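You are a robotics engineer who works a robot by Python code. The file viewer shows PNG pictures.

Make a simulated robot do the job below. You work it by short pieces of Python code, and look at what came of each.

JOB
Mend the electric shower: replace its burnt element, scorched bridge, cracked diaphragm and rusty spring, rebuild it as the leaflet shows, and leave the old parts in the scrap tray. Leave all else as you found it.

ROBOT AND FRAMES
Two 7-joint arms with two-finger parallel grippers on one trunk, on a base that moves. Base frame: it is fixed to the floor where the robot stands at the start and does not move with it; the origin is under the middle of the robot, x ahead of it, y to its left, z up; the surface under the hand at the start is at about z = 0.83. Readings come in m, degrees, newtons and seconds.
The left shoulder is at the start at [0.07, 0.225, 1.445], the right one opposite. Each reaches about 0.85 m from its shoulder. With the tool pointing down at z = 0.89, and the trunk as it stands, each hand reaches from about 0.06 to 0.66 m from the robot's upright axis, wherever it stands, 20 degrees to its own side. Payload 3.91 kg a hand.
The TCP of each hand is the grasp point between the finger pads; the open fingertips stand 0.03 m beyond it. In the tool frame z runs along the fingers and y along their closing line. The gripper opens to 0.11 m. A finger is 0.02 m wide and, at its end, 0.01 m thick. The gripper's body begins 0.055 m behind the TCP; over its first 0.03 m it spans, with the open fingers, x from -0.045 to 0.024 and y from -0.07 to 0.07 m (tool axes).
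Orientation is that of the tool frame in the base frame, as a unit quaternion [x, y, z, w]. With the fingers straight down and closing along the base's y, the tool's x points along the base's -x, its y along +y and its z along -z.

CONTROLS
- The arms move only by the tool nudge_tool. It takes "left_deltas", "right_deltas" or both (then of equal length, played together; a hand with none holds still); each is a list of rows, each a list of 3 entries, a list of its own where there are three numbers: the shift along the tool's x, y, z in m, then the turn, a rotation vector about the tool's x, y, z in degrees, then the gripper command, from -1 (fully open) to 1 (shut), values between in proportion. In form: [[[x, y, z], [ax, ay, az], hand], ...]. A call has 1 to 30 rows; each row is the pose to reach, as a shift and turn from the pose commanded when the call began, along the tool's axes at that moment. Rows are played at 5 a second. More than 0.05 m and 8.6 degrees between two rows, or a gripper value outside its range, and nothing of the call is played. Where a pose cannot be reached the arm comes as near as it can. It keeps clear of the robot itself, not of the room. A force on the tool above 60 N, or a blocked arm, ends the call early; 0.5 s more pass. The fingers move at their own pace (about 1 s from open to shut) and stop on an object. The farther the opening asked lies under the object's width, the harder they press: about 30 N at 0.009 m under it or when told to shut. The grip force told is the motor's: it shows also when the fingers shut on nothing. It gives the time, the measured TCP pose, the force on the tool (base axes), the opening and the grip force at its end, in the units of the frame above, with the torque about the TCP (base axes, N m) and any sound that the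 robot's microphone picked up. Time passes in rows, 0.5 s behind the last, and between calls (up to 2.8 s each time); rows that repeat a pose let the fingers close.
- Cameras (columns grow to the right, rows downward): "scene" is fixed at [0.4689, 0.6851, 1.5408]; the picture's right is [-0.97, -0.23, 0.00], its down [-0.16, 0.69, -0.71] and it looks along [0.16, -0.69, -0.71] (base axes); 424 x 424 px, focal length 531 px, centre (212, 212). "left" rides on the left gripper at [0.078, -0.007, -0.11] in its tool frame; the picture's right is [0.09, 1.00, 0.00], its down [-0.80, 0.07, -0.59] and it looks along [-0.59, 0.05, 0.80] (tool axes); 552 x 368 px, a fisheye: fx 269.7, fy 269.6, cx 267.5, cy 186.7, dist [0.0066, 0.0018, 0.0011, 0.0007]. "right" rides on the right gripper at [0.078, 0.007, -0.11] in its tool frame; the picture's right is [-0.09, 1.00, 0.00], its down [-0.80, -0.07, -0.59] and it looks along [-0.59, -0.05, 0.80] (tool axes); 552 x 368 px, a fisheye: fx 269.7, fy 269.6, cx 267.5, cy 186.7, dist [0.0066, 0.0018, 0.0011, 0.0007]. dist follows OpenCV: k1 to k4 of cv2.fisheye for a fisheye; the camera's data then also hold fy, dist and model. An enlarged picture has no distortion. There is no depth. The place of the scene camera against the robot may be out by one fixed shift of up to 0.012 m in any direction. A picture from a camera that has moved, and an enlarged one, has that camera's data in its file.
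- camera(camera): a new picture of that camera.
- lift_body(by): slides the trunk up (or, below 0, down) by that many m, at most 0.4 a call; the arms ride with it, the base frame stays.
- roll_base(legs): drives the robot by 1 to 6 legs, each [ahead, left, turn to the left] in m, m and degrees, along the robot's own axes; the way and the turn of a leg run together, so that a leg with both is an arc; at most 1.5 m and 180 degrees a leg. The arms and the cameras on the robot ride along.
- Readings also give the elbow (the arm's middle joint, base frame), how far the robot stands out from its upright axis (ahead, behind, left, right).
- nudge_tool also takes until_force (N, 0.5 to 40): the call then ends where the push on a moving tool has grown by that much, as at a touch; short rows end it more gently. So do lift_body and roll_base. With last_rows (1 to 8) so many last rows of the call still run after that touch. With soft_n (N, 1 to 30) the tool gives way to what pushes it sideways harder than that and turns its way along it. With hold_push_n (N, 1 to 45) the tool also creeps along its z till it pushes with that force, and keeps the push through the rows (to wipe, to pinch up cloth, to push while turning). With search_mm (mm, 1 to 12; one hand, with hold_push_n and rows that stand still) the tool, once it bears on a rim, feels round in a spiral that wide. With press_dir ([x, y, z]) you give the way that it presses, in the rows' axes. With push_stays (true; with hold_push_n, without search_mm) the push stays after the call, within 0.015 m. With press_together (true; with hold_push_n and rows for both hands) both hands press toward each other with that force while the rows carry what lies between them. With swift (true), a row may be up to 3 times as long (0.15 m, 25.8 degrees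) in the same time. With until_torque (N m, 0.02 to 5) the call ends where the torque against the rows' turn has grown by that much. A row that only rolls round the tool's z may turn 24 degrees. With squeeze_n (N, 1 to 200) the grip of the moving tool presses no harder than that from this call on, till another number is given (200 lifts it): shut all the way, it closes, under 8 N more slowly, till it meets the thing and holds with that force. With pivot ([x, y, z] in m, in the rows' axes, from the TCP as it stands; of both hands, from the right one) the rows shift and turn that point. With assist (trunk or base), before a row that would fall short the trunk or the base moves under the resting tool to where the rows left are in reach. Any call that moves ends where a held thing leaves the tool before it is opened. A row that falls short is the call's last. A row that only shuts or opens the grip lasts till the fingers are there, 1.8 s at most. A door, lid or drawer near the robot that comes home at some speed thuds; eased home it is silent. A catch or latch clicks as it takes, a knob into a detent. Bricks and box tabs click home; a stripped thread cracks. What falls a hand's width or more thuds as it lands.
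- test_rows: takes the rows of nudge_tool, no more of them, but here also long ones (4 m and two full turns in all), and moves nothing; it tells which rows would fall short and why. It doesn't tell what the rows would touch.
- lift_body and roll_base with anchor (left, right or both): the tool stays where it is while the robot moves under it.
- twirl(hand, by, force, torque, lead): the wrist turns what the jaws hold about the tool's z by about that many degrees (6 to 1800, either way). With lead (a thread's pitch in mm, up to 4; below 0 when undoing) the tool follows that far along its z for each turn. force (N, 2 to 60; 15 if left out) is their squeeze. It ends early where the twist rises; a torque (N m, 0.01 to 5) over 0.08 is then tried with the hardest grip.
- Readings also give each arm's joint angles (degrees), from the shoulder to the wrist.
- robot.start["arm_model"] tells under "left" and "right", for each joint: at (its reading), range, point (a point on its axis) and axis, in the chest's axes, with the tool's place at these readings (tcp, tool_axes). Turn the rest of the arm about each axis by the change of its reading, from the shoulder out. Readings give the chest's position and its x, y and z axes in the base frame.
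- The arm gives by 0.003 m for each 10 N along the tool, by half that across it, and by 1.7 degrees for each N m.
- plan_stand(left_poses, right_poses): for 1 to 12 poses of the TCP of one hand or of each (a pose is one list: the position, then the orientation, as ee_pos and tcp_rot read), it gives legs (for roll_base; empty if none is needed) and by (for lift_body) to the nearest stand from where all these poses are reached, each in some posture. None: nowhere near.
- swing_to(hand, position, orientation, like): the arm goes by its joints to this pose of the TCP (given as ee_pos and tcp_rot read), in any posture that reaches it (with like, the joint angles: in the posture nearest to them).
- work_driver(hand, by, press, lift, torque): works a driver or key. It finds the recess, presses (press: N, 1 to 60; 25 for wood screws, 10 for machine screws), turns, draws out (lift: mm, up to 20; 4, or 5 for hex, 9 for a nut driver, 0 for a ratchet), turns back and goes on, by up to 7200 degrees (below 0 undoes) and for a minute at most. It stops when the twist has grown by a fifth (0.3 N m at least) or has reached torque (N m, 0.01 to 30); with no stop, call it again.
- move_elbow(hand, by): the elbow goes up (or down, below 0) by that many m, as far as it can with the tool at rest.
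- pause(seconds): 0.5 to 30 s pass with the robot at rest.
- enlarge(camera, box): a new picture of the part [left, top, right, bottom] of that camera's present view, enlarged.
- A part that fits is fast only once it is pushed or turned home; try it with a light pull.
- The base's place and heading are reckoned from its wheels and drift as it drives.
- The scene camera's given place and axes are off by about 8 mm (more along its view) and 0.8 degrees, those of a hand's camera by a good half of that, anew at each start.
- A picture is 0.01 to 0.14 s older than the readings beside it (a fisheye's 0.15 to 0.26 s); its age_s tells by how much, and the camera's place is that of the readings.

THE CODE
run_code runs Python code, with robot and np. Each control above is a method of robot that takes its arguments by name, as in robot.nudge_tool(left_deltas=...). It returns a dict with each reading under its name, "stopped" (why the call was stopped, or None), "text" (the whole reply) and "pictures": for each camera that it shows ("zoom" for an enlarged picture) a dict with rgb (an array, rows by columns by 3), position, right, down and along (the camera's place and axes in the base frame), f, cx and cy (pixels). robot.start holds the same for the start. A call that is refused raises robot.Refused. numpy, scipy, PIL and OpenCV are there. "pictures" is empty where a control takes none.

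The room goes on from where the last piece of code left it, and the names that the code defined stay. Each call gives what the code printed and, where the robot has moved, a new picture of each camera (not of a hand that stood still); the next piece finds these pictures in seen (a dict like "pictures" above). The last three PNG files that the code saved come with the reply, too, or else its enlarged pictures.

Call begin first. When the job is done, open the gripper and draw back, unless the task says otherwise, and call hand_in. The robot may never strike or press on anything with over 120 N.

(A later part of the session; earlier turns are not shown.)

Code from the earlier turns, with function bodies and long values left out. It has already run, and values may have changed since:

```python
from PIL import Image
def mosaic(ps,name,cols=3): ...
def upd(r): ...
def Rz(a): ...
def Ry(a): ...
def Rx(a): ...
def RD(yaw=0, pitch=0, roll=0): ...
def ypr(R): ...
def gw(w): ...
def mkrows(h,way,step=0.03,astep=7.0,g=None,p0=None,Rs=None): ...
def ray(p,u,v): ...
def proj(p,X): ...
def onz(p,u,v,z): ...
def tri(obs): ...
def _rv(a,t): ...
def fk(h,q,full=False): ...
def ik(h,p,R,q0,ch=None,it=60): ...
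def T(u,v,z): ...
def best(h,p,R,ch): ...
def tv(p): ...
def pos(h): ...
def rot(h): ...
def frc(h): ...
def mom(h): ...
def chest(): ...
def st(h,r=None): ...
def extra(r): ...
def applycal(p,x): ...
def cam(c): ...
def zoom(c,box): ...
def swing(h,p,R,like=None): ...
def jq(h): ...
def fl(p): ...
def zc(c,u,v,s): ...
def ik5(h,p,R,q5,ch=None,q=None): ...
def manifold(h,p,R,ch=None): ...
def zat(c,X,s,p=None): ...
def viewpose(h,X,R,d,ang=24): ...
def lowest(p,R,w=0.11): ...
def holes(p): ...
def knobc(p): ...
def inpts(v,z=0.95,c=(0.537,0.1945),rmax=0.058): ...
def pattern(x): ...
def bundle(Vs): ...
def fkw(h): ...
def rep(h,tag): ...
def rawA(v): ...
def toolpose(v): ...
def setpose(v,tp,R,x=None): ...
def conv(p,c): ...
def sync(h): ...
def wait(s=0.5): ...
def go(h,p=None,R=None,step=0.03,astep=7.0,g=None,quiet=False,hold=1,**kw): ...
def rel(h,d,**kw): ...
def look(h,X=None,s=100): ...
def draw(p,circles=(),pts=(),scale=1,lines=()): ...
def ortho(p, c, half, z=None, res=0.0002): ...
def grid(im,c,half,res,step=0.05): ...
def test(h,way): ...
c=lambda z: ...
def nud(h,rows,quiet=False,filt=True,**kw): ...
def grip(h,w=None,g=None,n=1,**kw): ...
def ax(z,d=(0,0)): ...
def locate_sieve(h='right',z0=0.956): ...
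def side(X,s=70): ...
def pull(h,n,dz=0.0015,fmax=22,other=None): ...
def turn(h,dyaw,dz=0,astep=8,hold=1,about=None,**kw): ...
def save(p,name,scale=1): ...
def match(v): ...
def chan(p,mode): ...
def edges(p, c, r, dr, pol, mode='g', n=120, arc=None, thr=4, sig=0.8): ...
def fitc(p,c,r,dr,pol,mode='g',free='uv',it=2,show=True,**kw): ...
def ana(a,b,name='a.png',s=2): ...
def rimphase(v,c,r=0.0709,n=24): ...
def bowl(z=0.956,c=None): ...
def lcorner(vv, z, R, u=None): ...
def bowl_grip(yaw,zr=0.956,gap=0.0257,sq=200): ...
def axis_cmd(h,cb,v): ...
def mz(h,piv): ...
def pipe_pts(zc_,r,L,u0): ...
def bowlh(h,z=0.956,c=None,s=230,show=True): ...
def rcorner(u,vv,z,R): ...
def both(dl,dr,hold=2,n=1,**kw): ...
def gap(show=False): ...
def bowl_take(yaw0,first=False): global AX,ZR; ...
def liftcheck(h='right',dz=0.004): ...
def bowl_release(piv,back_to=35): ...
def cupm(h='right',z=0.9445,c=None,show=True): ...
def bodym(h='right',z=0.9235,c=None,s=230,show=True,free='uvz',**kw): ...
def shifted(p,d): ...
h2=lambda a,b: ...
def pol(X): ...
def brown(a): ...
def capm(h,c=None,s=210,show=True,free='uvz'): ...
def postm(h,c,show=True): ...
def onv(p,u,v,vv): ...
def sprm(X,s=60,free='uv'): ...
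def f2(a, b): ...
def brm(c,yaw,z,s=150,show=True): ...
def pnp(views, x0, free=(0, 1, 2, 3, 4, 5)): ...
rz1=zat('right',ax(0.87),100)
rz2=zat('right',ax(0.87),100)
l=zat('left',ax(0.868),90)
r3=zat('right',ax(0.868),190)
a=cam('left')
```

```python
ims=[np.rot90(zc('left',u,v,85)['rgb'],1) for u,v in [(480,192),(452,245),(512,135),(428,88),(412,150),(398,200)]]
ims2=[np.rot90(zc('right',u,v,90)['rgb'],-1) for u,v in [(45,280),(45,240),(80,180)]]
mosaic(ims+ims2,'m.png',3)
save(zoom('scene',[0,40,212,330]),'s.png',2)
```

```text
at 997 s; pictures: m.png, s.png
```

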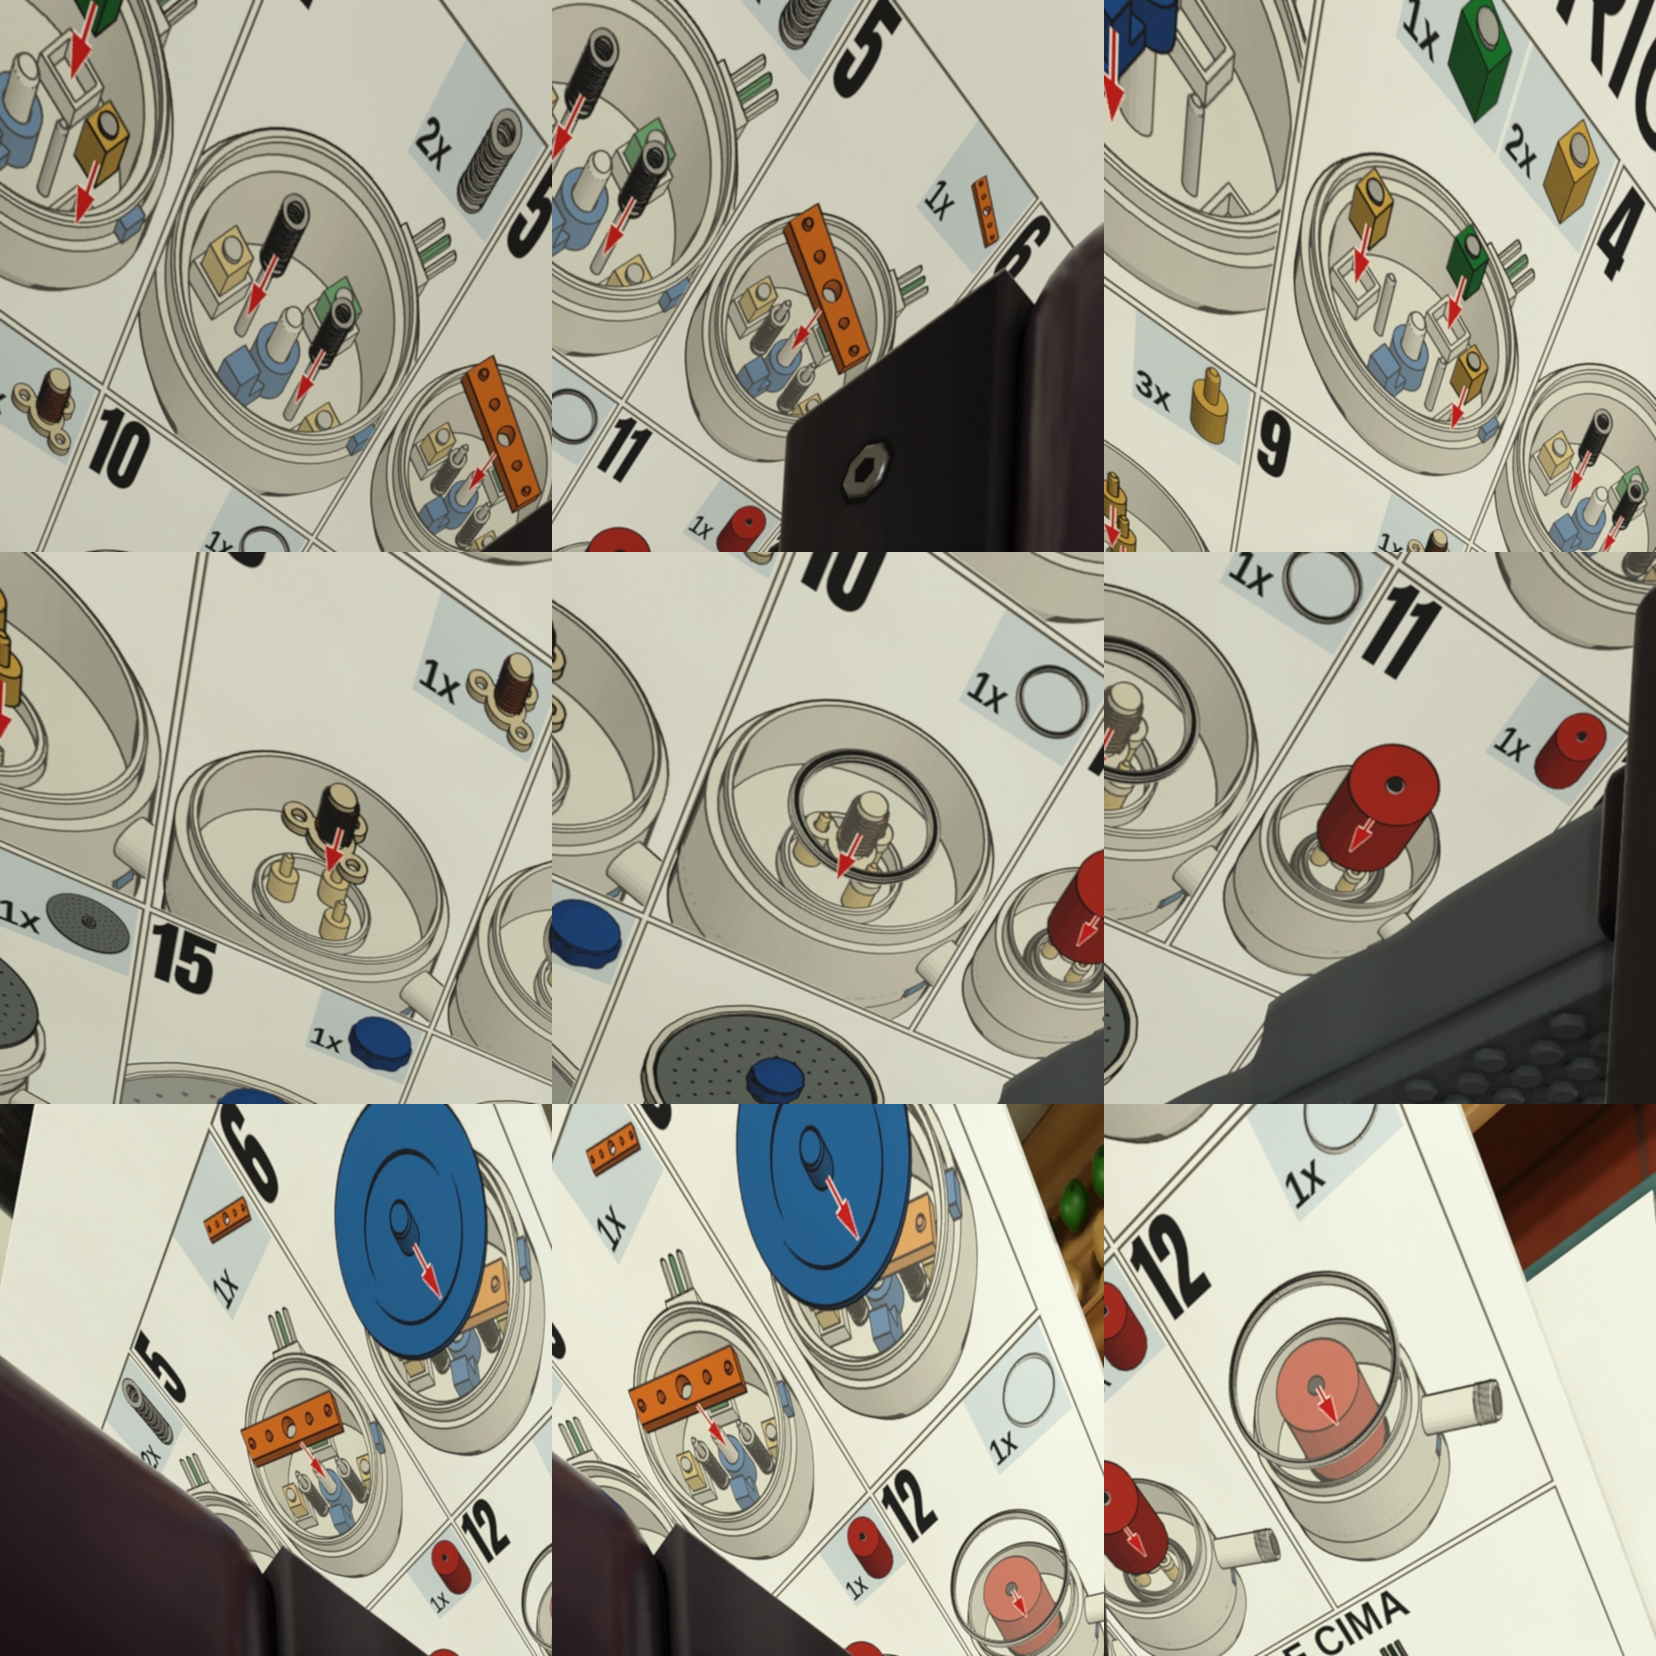

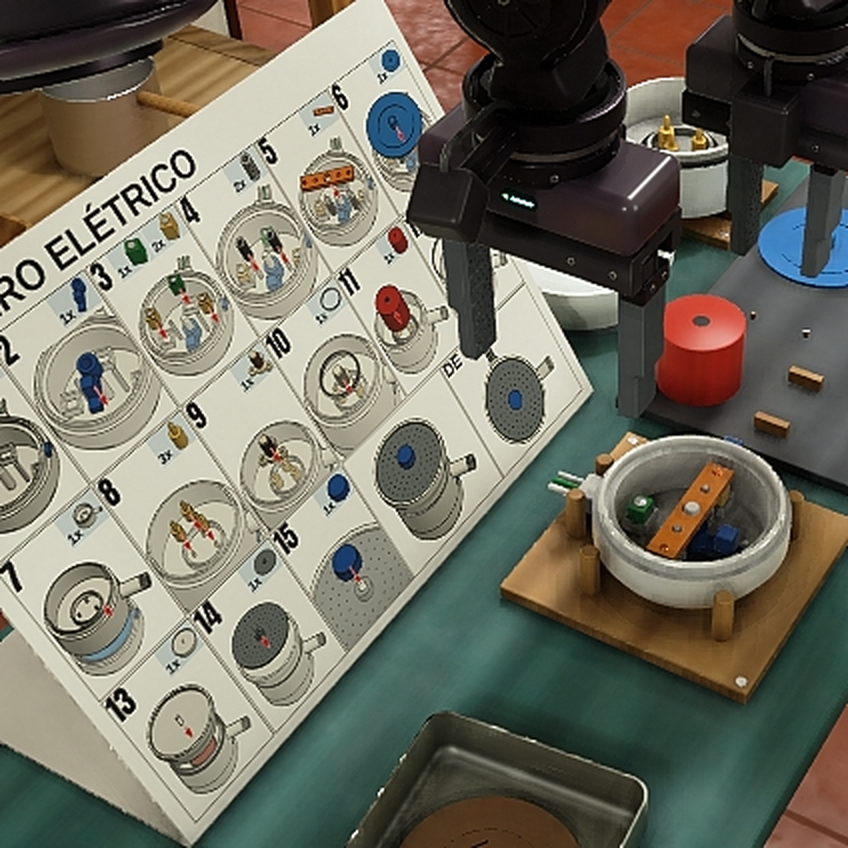

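```python
go('left',[0.54,0.34,0.99],RD(-90,-20))
go('left',[0.54,0.335,0.955],RD(-90,-32),hold=2)
go('right',[0.598,-0.138,1.0],RD(90,0))
go('right',[0.598,-0.138,0.91],RD(90,0),hold=3)
def diam(c,z,s=230,free='uvz',r=0.051,show=True):
    v=zat('right',[c[0],c[1],z],s); x=fitc(v,[c[0],c[1],z],r,0.004,-1,'blue',free=free,show=show); return x,v
xd,vd=diam([0.598,-0.138],0.834,free='uvr')
save(draw(vd,[(xd[:3],xd[3]),([xd[0],xd[1],0.845],0.007)],[],2),'b.png')
```

```text
left p [0.5415 0.3425 0.9906] ypr [-89.67 -20.06  -0.03] F [-0.2  0.  -0.6] M [-0.   -0.02  0.03] w 0.0801 gf 0.1 t 998.5 
left p [0.5418 0.3363 0.9547] ypr [-89.8  -31.99  -0.04] F [-0.1 -0.2  0.2] M [0.01 0.01 0.  ] w 0.0801 gf 0.1 t 999.6 
right p [ 0.5983 -0.1387  1.0013] ypr [90.31 -0.18 -0.14] F [-0.4 -0.3  0. ] M [0. 0. 0.] w 0.0346 gf 0.0 t 1002.3 
right p [ 0.5973 -0.1383  0.911 ] ypr [89.65 -0.09 -0.07] F [-0.   0.4  0.9] M [ 0.    0.   -0.01] w 0.0346 gf 0.2 t 1003.8 
  circle [ 0.5987 -0.1376  0.834   0.0517] rel [  1.29   1.4  -76.03] n 101 / 102 rms 0.07
at 1004 s; pictures: scene, right, left, b.png
```

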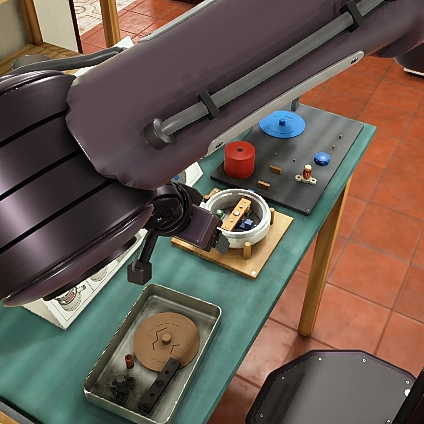

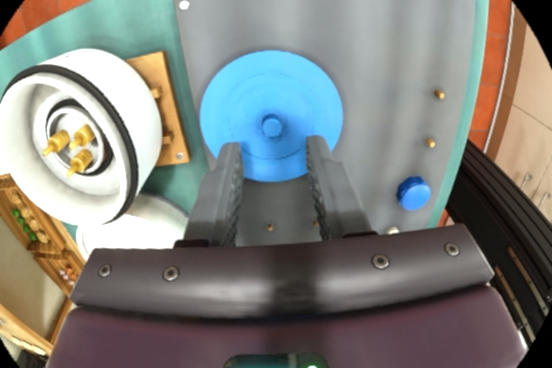

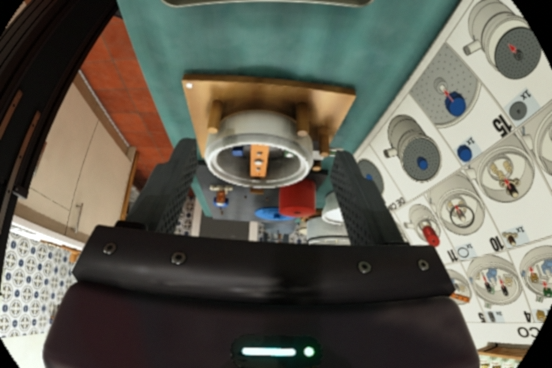

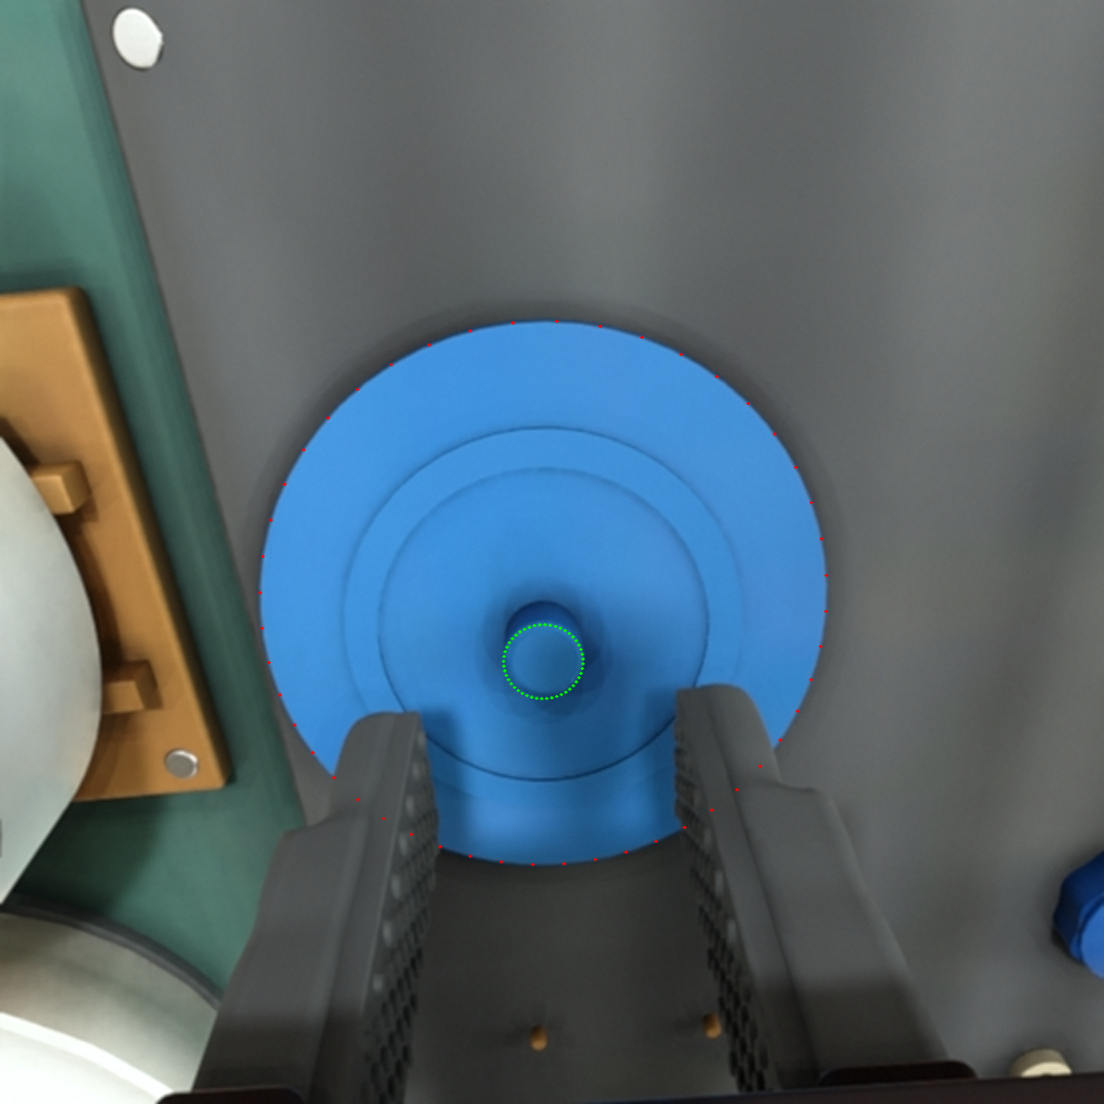

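```python
d=xd[:3]-vd['P']
rel('right',[d[0],d[1],-0.032],g=gw(0.028),step=0.012,hold=3)
xd,vd=diam(xd,0.834,s=260,free='uvr')
d=xd[:3]-vd['P']
r=rel('right',[d[0],d[1],-0.004],hold=1)
r=rel('right',[0,0,-0.016],step=0.002,hold=1,until_force=2.5)
xd,vd=diam(xd,0.834,s=280,free='uvr')
save(draw(vd,[(xd[:3],xd[3]),([xd[0],xd[1],0.845],0.007)],[],2),'b.png')
```

```text
right p [ 0.5999 -0.1377  0.8779] ypr [89.65 -0.07  0.09] F [ 0.1 -0.2  0.9] M [0.02 0.02 0.  ] w 0.0278 gf 0.0 t 1005.2 
  circle [ 0.5993 -0.1373  0.834   0.0517] rel [ -0.38   0.11 -43.89] n 98 / 98 rms 0.09
right p [ 0.6002 -0.1382  0.8731] ypr [89.74 -0.07  0.09] F [0.2 0.8 0.9] M [-0.01  0.03  0.03] w 0.0278 gf 0.0 t 1005.8 
  >> stopped in row 6 (right hand): the force on the tool changed by as much as was asked; the commanded pose now lies on the row's line, as far along as the tool got
right p [ 0.5978 -0.1363  0.864 ] ypr [89.65 -0.07  0.09] F [1.  0.3 0.1] M [0.01 0.01 0.03] w 0.0278 gf 0.0 t 1007.6 STOP stopped in row 6 (right hand): the force on the tool changed by as much as was asked; the commanded pose now lies on the row's line, as far along as the tool got
  circle [ 0.5993 -0.1376  0.834   0.0514] rel [  1.02  -1.14 -30.17] n 96 / 98 rms 0.06
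at 1008 s; pictures: scene, right, b.png
```

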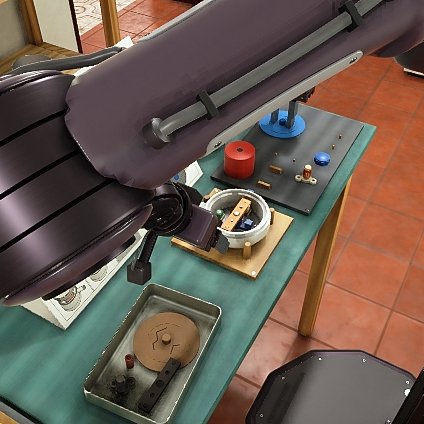

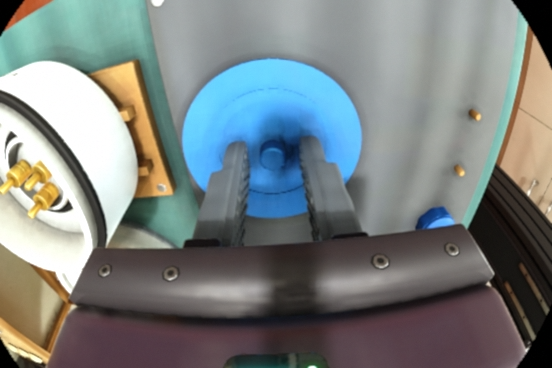

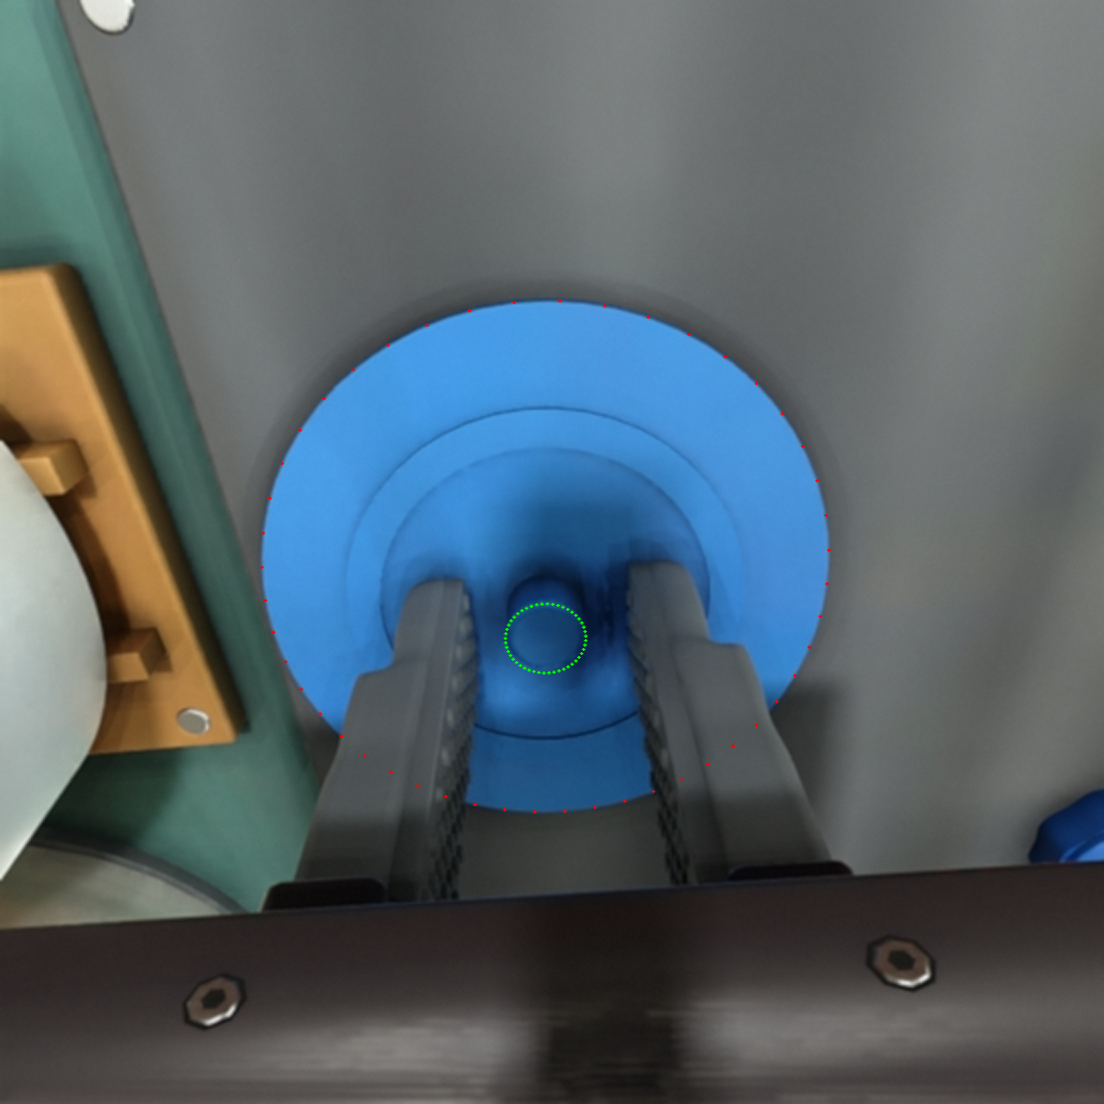

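```python
rel('right',[0.001,-0.0006,0.0012],hold=3)
xd,vd=diam(xd,0.834,s=280,free='uvr')
grip('right',g=1,n=2,squeeze_n=25)
wait(0.6)
rel('right',[0,0,0.03],step=0.006,hold=3)
p=cam('right')
xd,vd=diam(p['P'],p['P'][2]-0.031,s=280,free='uvz',r=0.0515)
DT=vd['R'].T@(xd[:3]-vd['P']); print(DT*1000)
save(draw(vd,[(xd[:3],xd[3])],[],2),'b.png')
```

```text
right p [ 0.6    -0.1371  0.8679] ypr [89.65 -0.09 -0.07] F [ 0.4  0.8 -0.5] M [ 0.02 -0.02 -0.01] w 0.0278 gf 0.0 t 1009.2 
  circle [ 0.5992 -0.1364  0.834   0.0522] rel [ -1.15   1.08 -33.46] n 97 / 98 rms 0.07
right p [ 0.6    -0.1374  0.8669] ypr [89.74 -0.05  0.25] F [-0.   0.5  0.4] M [-0.02  0.03  0.  ] w 0.0126 gf 22.4 t 1010.6 
right p [ 0.6    -0.1388  0.8983] ypr [89.74 -0.05  0.25] F [-0.5 -0.7  0.7] M [0.05 0.02 0.03] w 0.0126 gf 23.3 t 1012.9 
  circle [ 0.5996 -0.1385  0.8663  0.0515] rel [  0.1    0.3  -32.19] n 99 / 99 rms 0.10
[-0.2296 -0.2457 32.1854]
at 1013 s; pictures: scene, right, b.png
```

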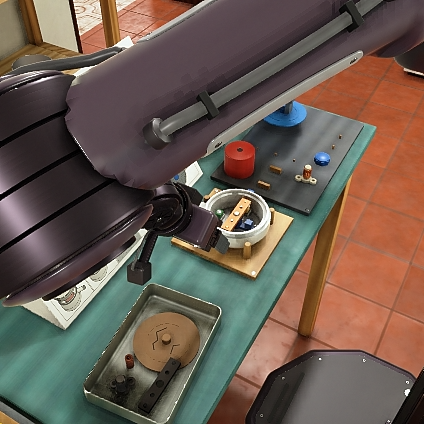

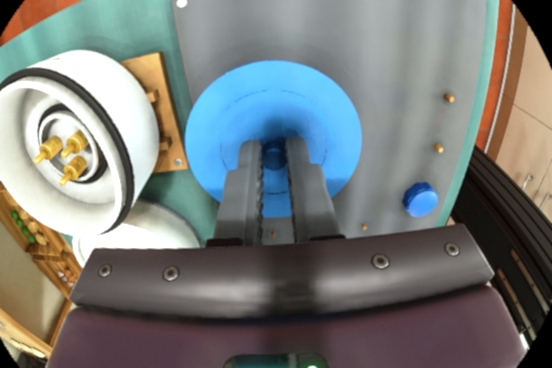

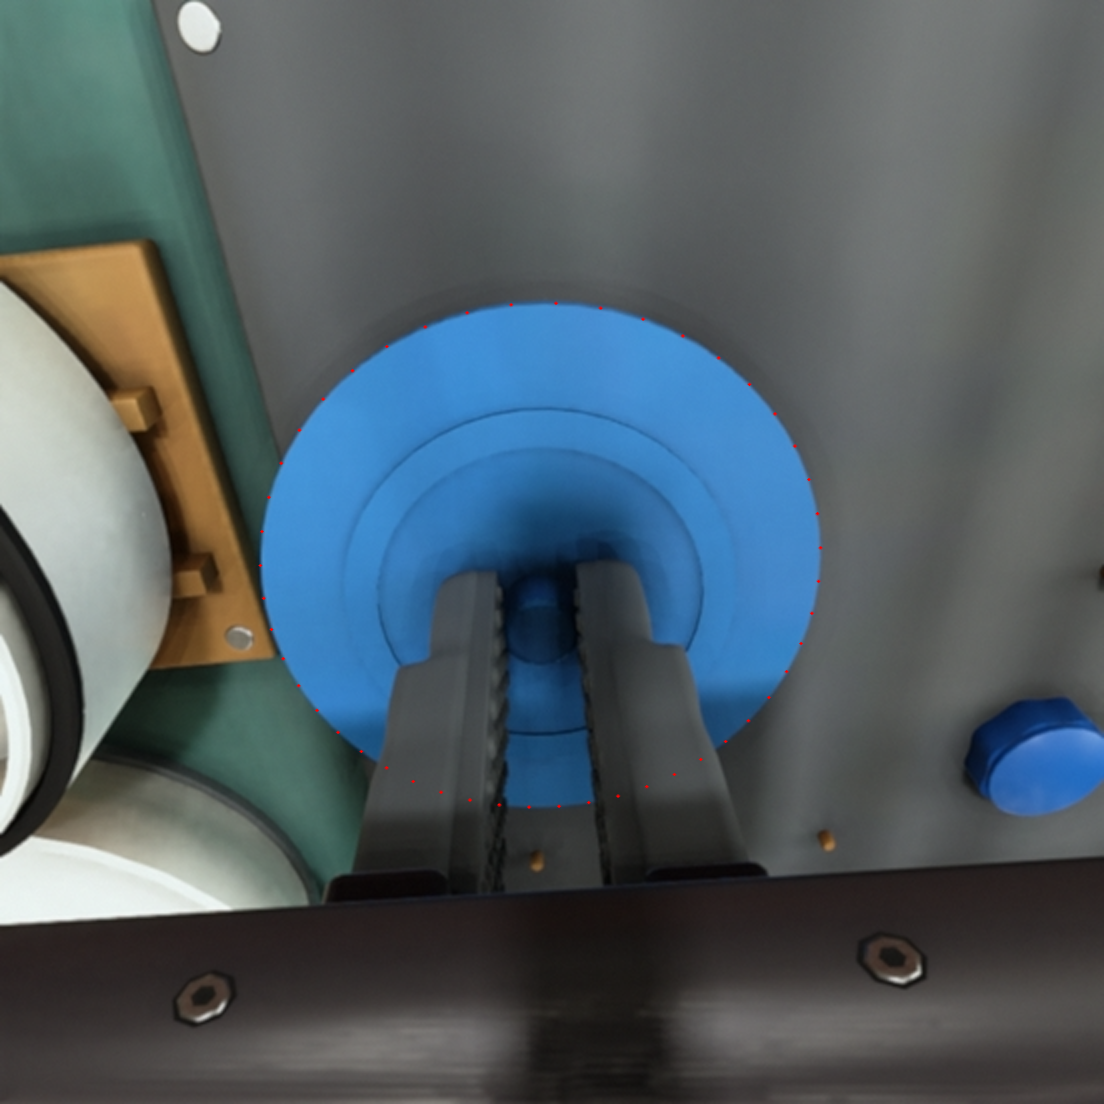

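```python
go('right',[0.595,-0.135,0.97],RD(90,0))
go('right',ax(0.97),RD(90,0))
go('right',ax(0.925),RD(90,0),hold=3)
l=zat('left',ax(0.88),130)
r_=zat('right',ax(0.885),250)
xd=fitc(r_,r_['P']+r_['R']@DT,0.0515,0.002,-1,'blue',free='uvz')
save(fl(l),'l.png',2); save(draw(r_,[(ax(0.879),0.0555),(ax(0.879),0.0525)],[],2),'b.png')
```

```text
right p [ 0.5956 -0.1346  0.9715] ypr [89.99  0.14 -0.18] F [ 0.5  1.1 -0.5] M [0.   0.02 0.01] w 0.0126 gf 22.2 t 1014.1 
right p [0.5385 0.1925 0.9717] ypr [89.99  0.23 -0.11] F [ 0.7  0.4 -0.3] M [-0.03  0.02  0.02] w 0.0126 gf 22.7 t 1017.1 
right p [0.5387 0.1933 0.9266] ypr [89.99  0.23 -0.11] F [ 0.1 -0.3 -0.5] M [ 0.04  0.   -0.01] w 0.0126 gf 22.7 t 1018.9 
  circle [0.5389 0.1931 0.8942 0.0515] rel [  0.41   0.16 -32.65] n 98 / 98 rms 0.12
at 1019 s; pictures: scene, right, l.png, b.png
```

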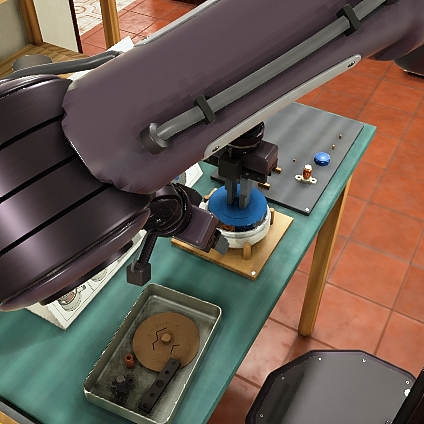

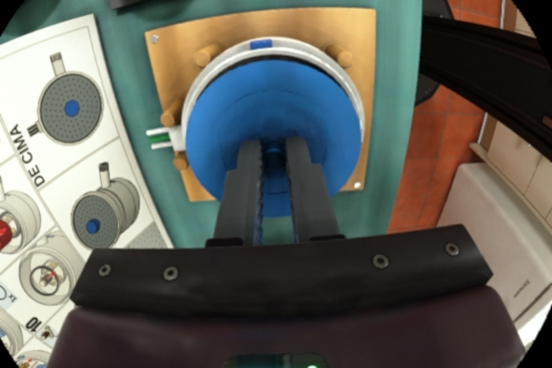

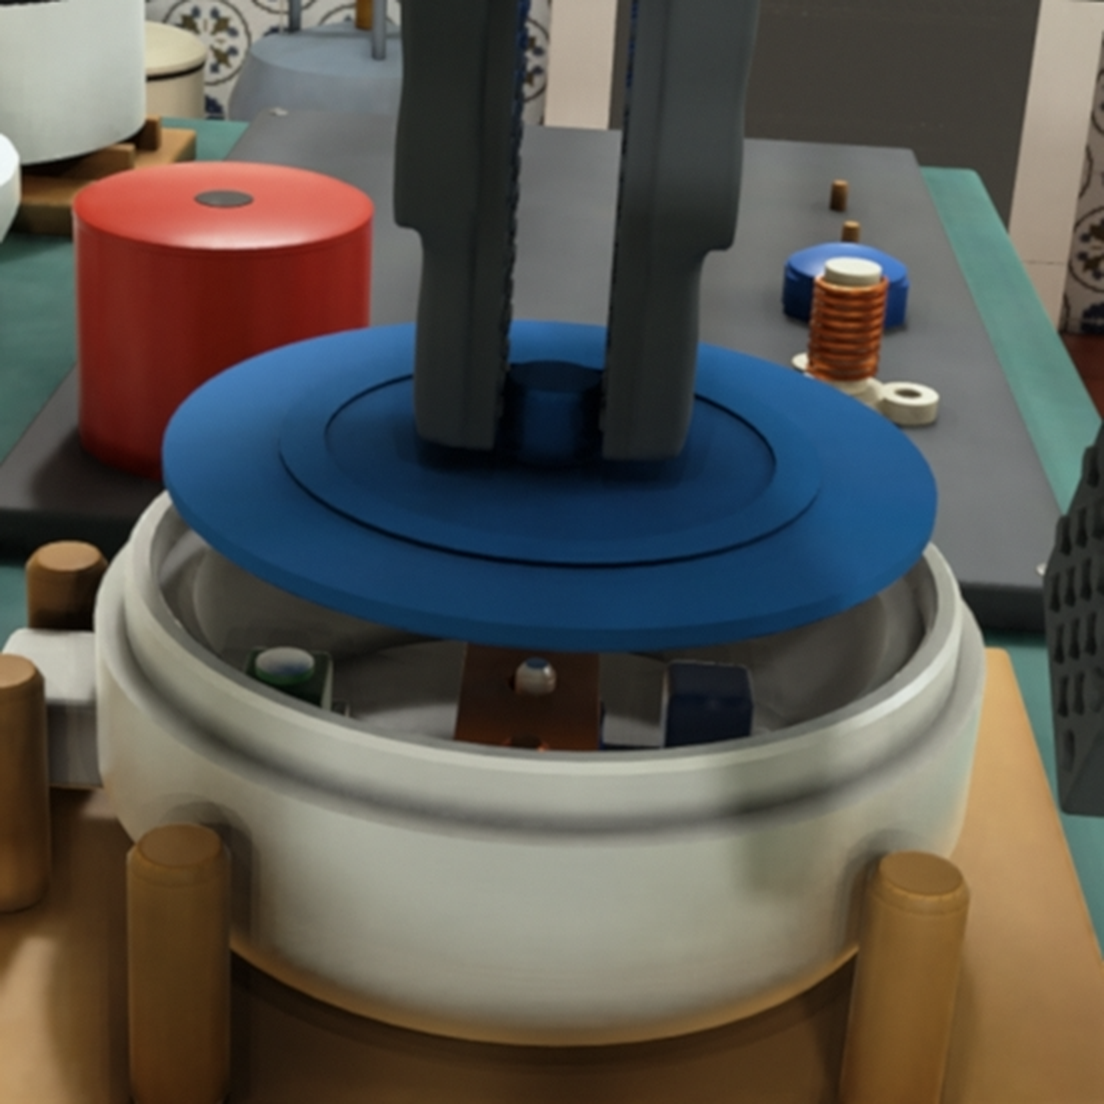

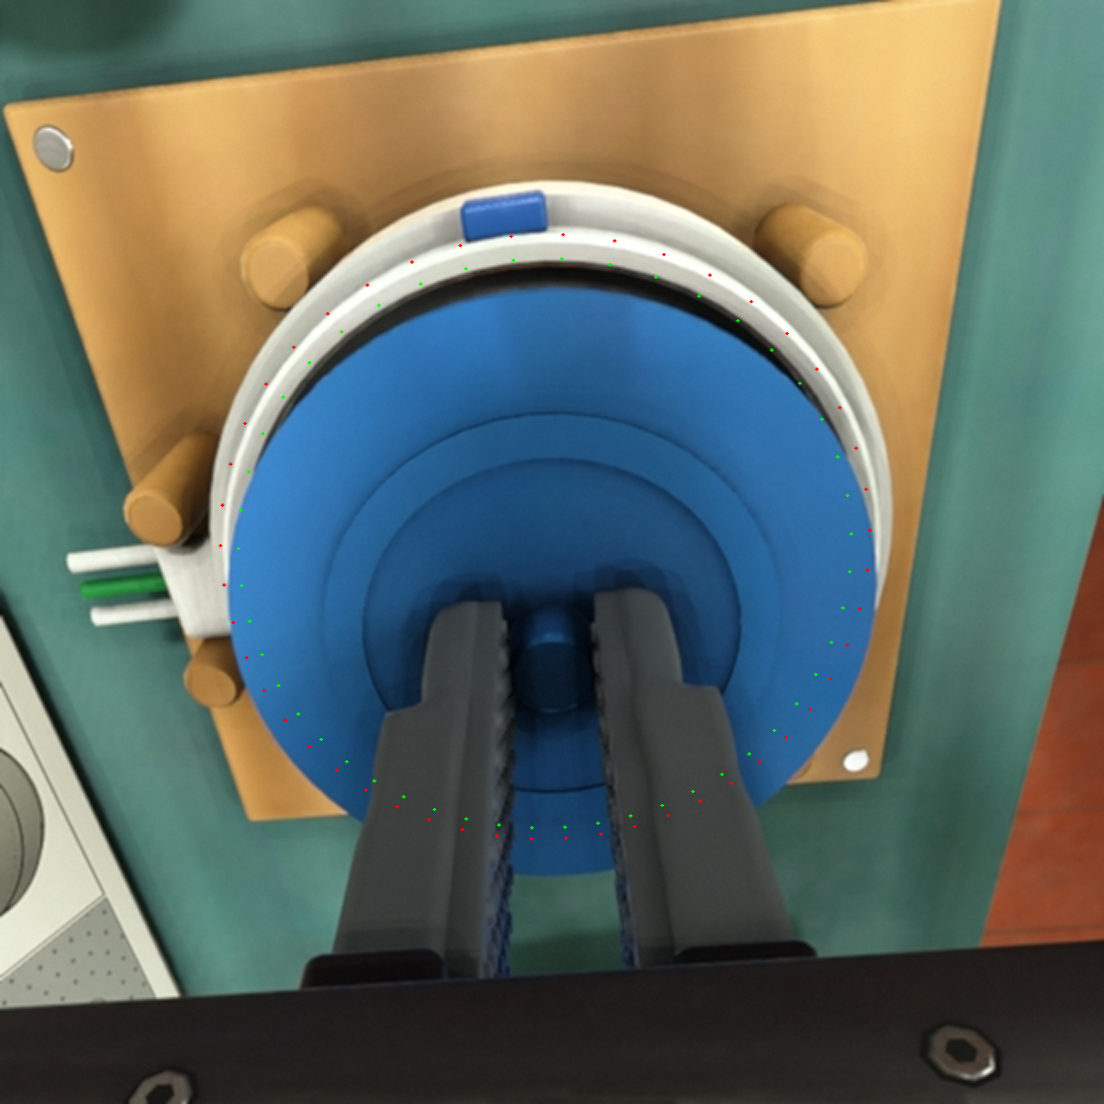

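```python
c3=fitc(r3,ax(0.872),0.047,0.0025,+1,'g',free='uvz',thr=1.5)
ri=fitc(r3,[c3[0],c3[1],c3[2]+0.0055],0.0523,0.0015,+1,'g',free='uvr')
ri2=fitc(r3,[c3[0],c3[1],c3[2]+0.0055],0.0523,0.0015,+1,'g',free='zr')
RIN=ri2[3]; DZR=ri2[2]-c3[2]
rr=fitc(r_,ax(ri2[2]),RIN,0.002,+1,'white',free='uv',arc=[(-140,-40)])
print('rim-disc',(rr[:3]-xd[:3])*1000)
rl=fitc(l,ax(ri2[2]),RIN,0.002,+1,'white',free='uv',arc=[(-15,30),(150,195)]); dl=fitc(l,xd[:3],0.0515,0.002,-1,'blue',free='uv',arc=[(-30,30),(150,210)])
print('left: rim-disc',(rl[:3]-dl[:3])*1000)
mosaic([draw(r3,[(ri2[:3],ri2[3])]),draw(r_,[(rr[:3],rr[3])]),draw(l,[(rl[:3],rl[3]),(dl[:3],dl[3])])[::-1,::-1]],'m.png',3)
```

```text
circle [0.5394 0.1934 0.8737 0.047 ] rel [  0.46   2.55 -68.99] n 100 / 103 rms 0.08
  circle [0.5391 0.194  0.8792 0.0526] rel [  0.24   3.17 -63.49] n 74 / 81 rms 0.17
  circle [0.5394 0.1934 0.8806 0.0523] rel [  0.46   2.55 -62.09] n 64 / 74 rms 0.21
  circle [0.5387 0.1925 0.8806 0.0523] rel [  0.26  -0.45 -46.21] n 33 / 33 rms 0.07
rim-disc [ -0.1477  -0.6053 -13.5631]
  circle [0.5401 0.1959 0.8806 0.0523] rel [  -0.59 -140.05  -74.46] n 24 / 25 rms 0.20
  circle [0.54   0.193  0.8942 0.0515] rel [  -0.72 -143.    -60.9 ] n 20 / 26 rms 0.16
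left: rim-disc [  0.139    2.9484 -13.5631]
at 1019 s; pictures: m.png
```

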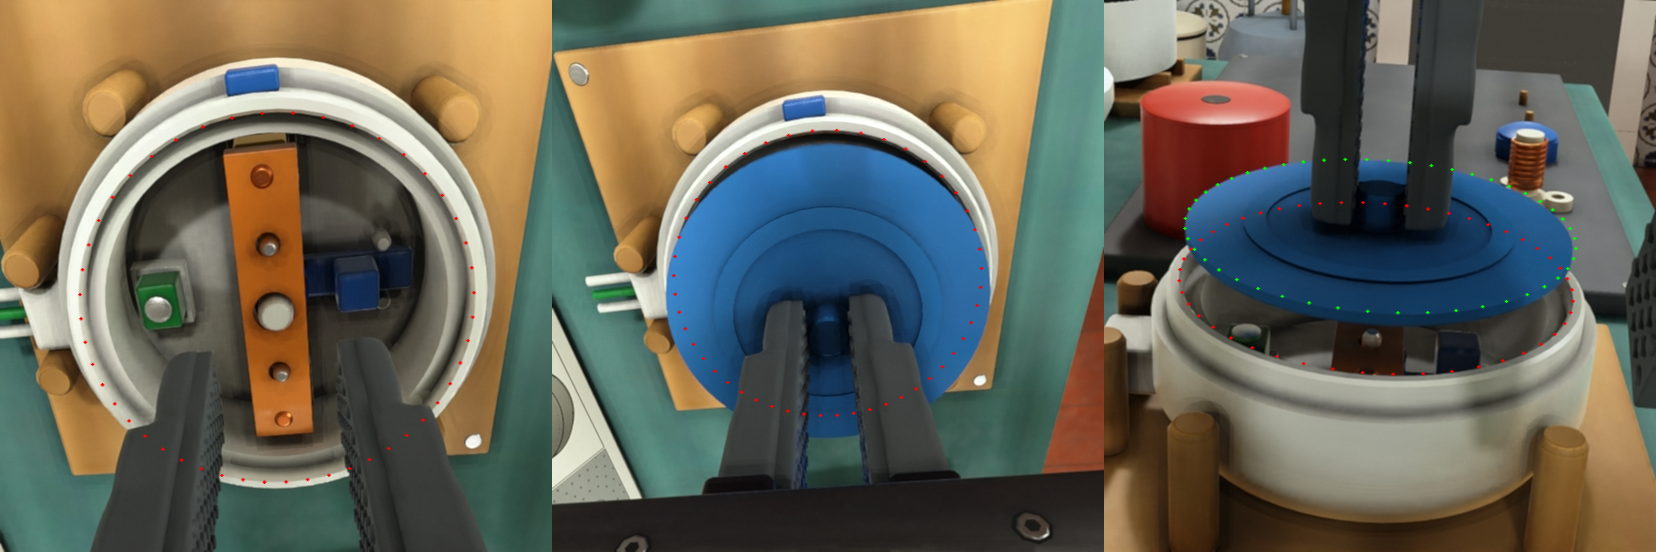

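```python
rel('right',[0,-0.0002,-0.010],step=0.003,hold=3)
l1=zat('left',ax(0.88),130); r1=zat('right',ax(0.88),230)
xd=fitc(r1,r1['P']+r1['R']@DT,0.0515,0.002,-1,'blue',free='uvz')
rr=fitc(r1,ax(0.8806),0.0523,0.0015,+1,'white',free='uv',arc=[(-130,-50)])
print('rim-disc',(rr[:3]-xd[:3])*1000)
save(fl(l1),'l.png',2); save(r1,'b.png',2)
```

```text
right p [0.5391 0.192  0.9163] ypr [89.99 -0.07  0.09] F [-1.5 -0.1  0.4] M [ 0.03  0.01 -0.01] w 0.0126 gf 23.2 t 1020.3 
  circle [0.5389 0.1927 0.883  0.0515] rel [  0.17   0.31 -32.54] n 98 / 99 rms 0.10
  circle [0.5395 0.1922 0.8806 0.0523] rel [  0.71  -0.24 -34.93] n 26 / 26 rms 0.02
rim-disc [ 0.5337 -0.5457 -2.388 ]
at 1020 s; pictures: scene, right, l.png, b.png
```

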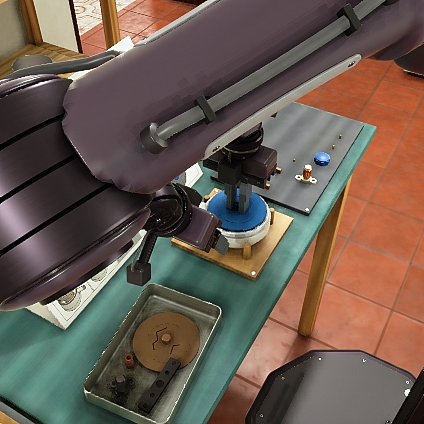

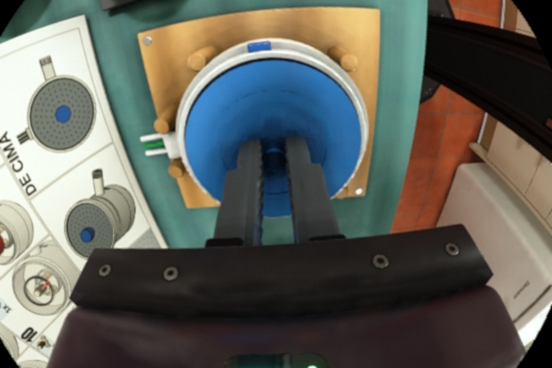

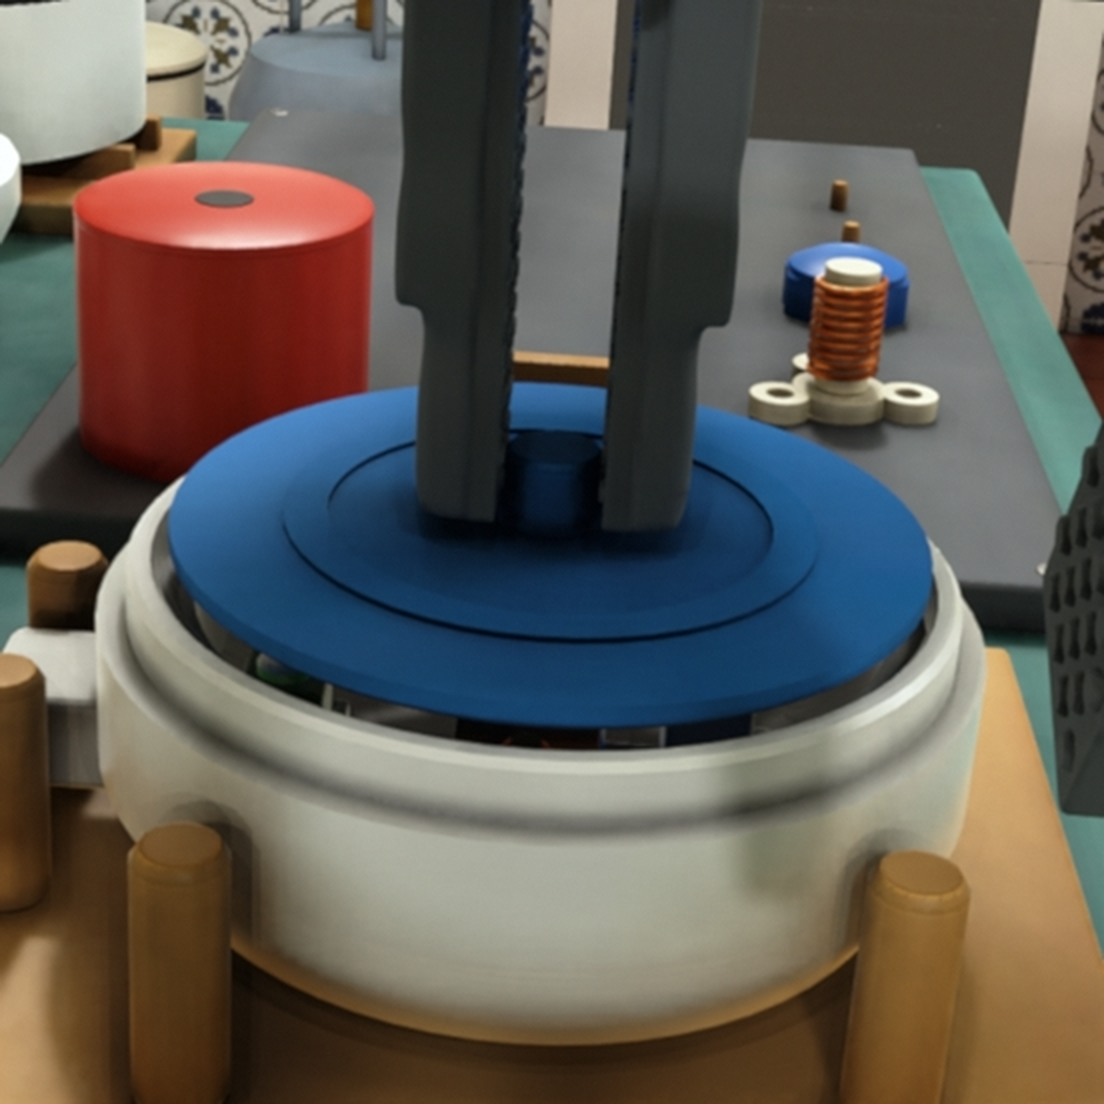

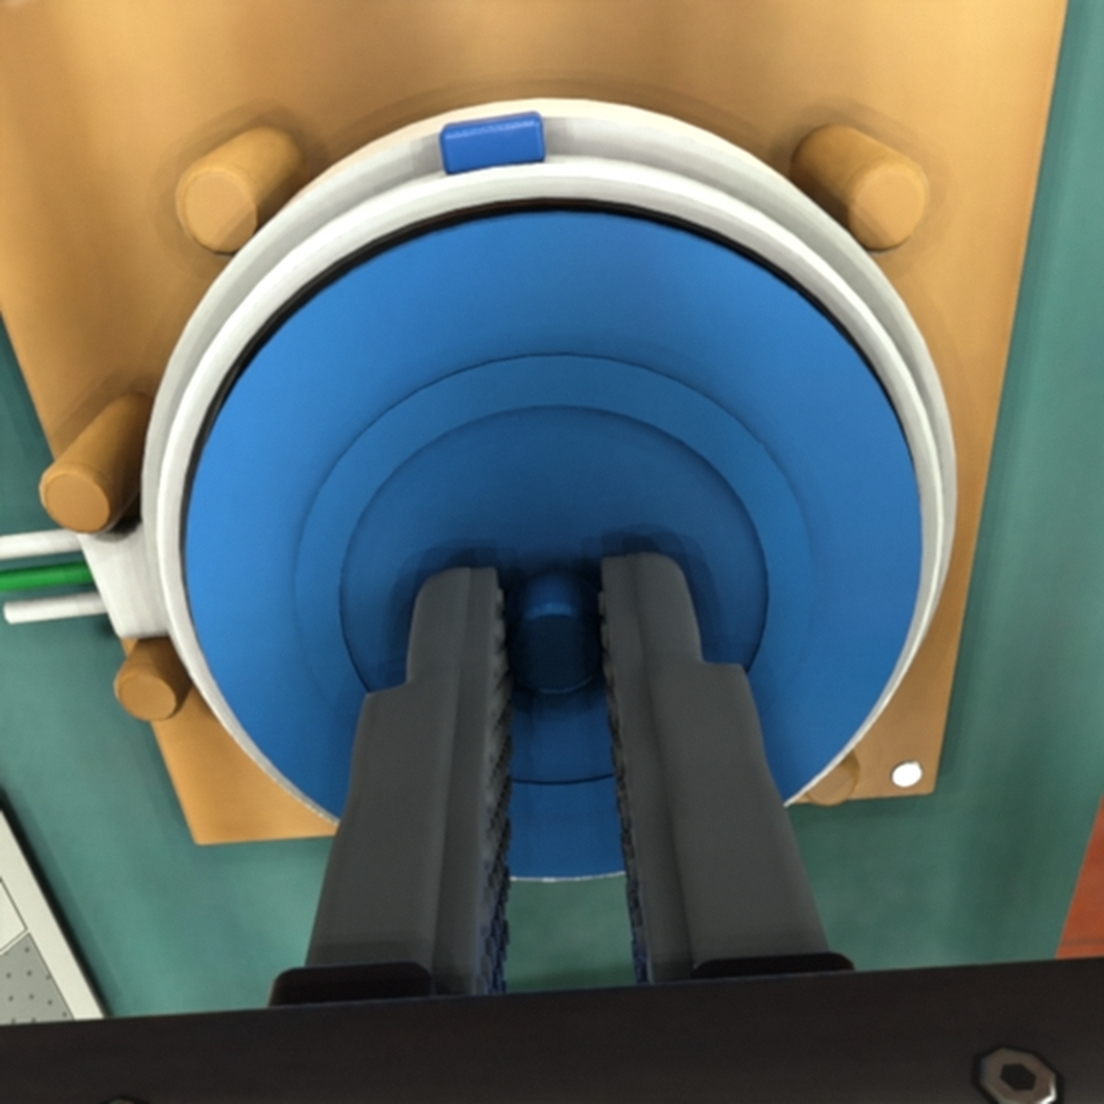

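```python
rel('right',[0.0005,-0.0003,-0.001],hold=2)
r=rel('right',[0,0,-0.012],step=0.001,hold=1,until_force=3)
l1=zat('left',ax(0.88),130); r1=zat('right',ax(0.88),240)
xd=fitc(r1,r1['P']+r1['R']@DT,0.0515,0.002,-1,'blue',free='uvz')
mosaic([fl(l1),r1],'m.png',2); save(np.array(Image.open('m.png')),'m.png',1.6)
```

```text
right p [0.5383 0.1926 0.9149] ypr [89.99 -0.07  0.09] F [-0.6  0.7 -0.3] M [-0.02  0.    0.  ] w 0.0126 gf 23.0 t 1021.0 
  >> stopped in row 9 (right hand): the force on the tool changed by as much as was asked; the commanded pose now lies on the row's line, as far along as the tool got
right p [0.5397 0.193  0.9093] ypr [89.99 -0.07  0.09] F [-0.2  0.  -0.8] M [ 0.   -0.04 -0.03] w 0.0126 gf 22.8 t 1023.2 STOP stopped in row 9 (right hand): the force on the tool changed by as much as was asked; the commanded pose now lies on the row's line, as far along as the tool got
  circle [0.5399 0.1932 0.8767 0.0515] rel [  0.05   0.83 -32.6 ] n 98 / 98 rms 0.14
at 1023 s; pictures: scene, right, m.png
```

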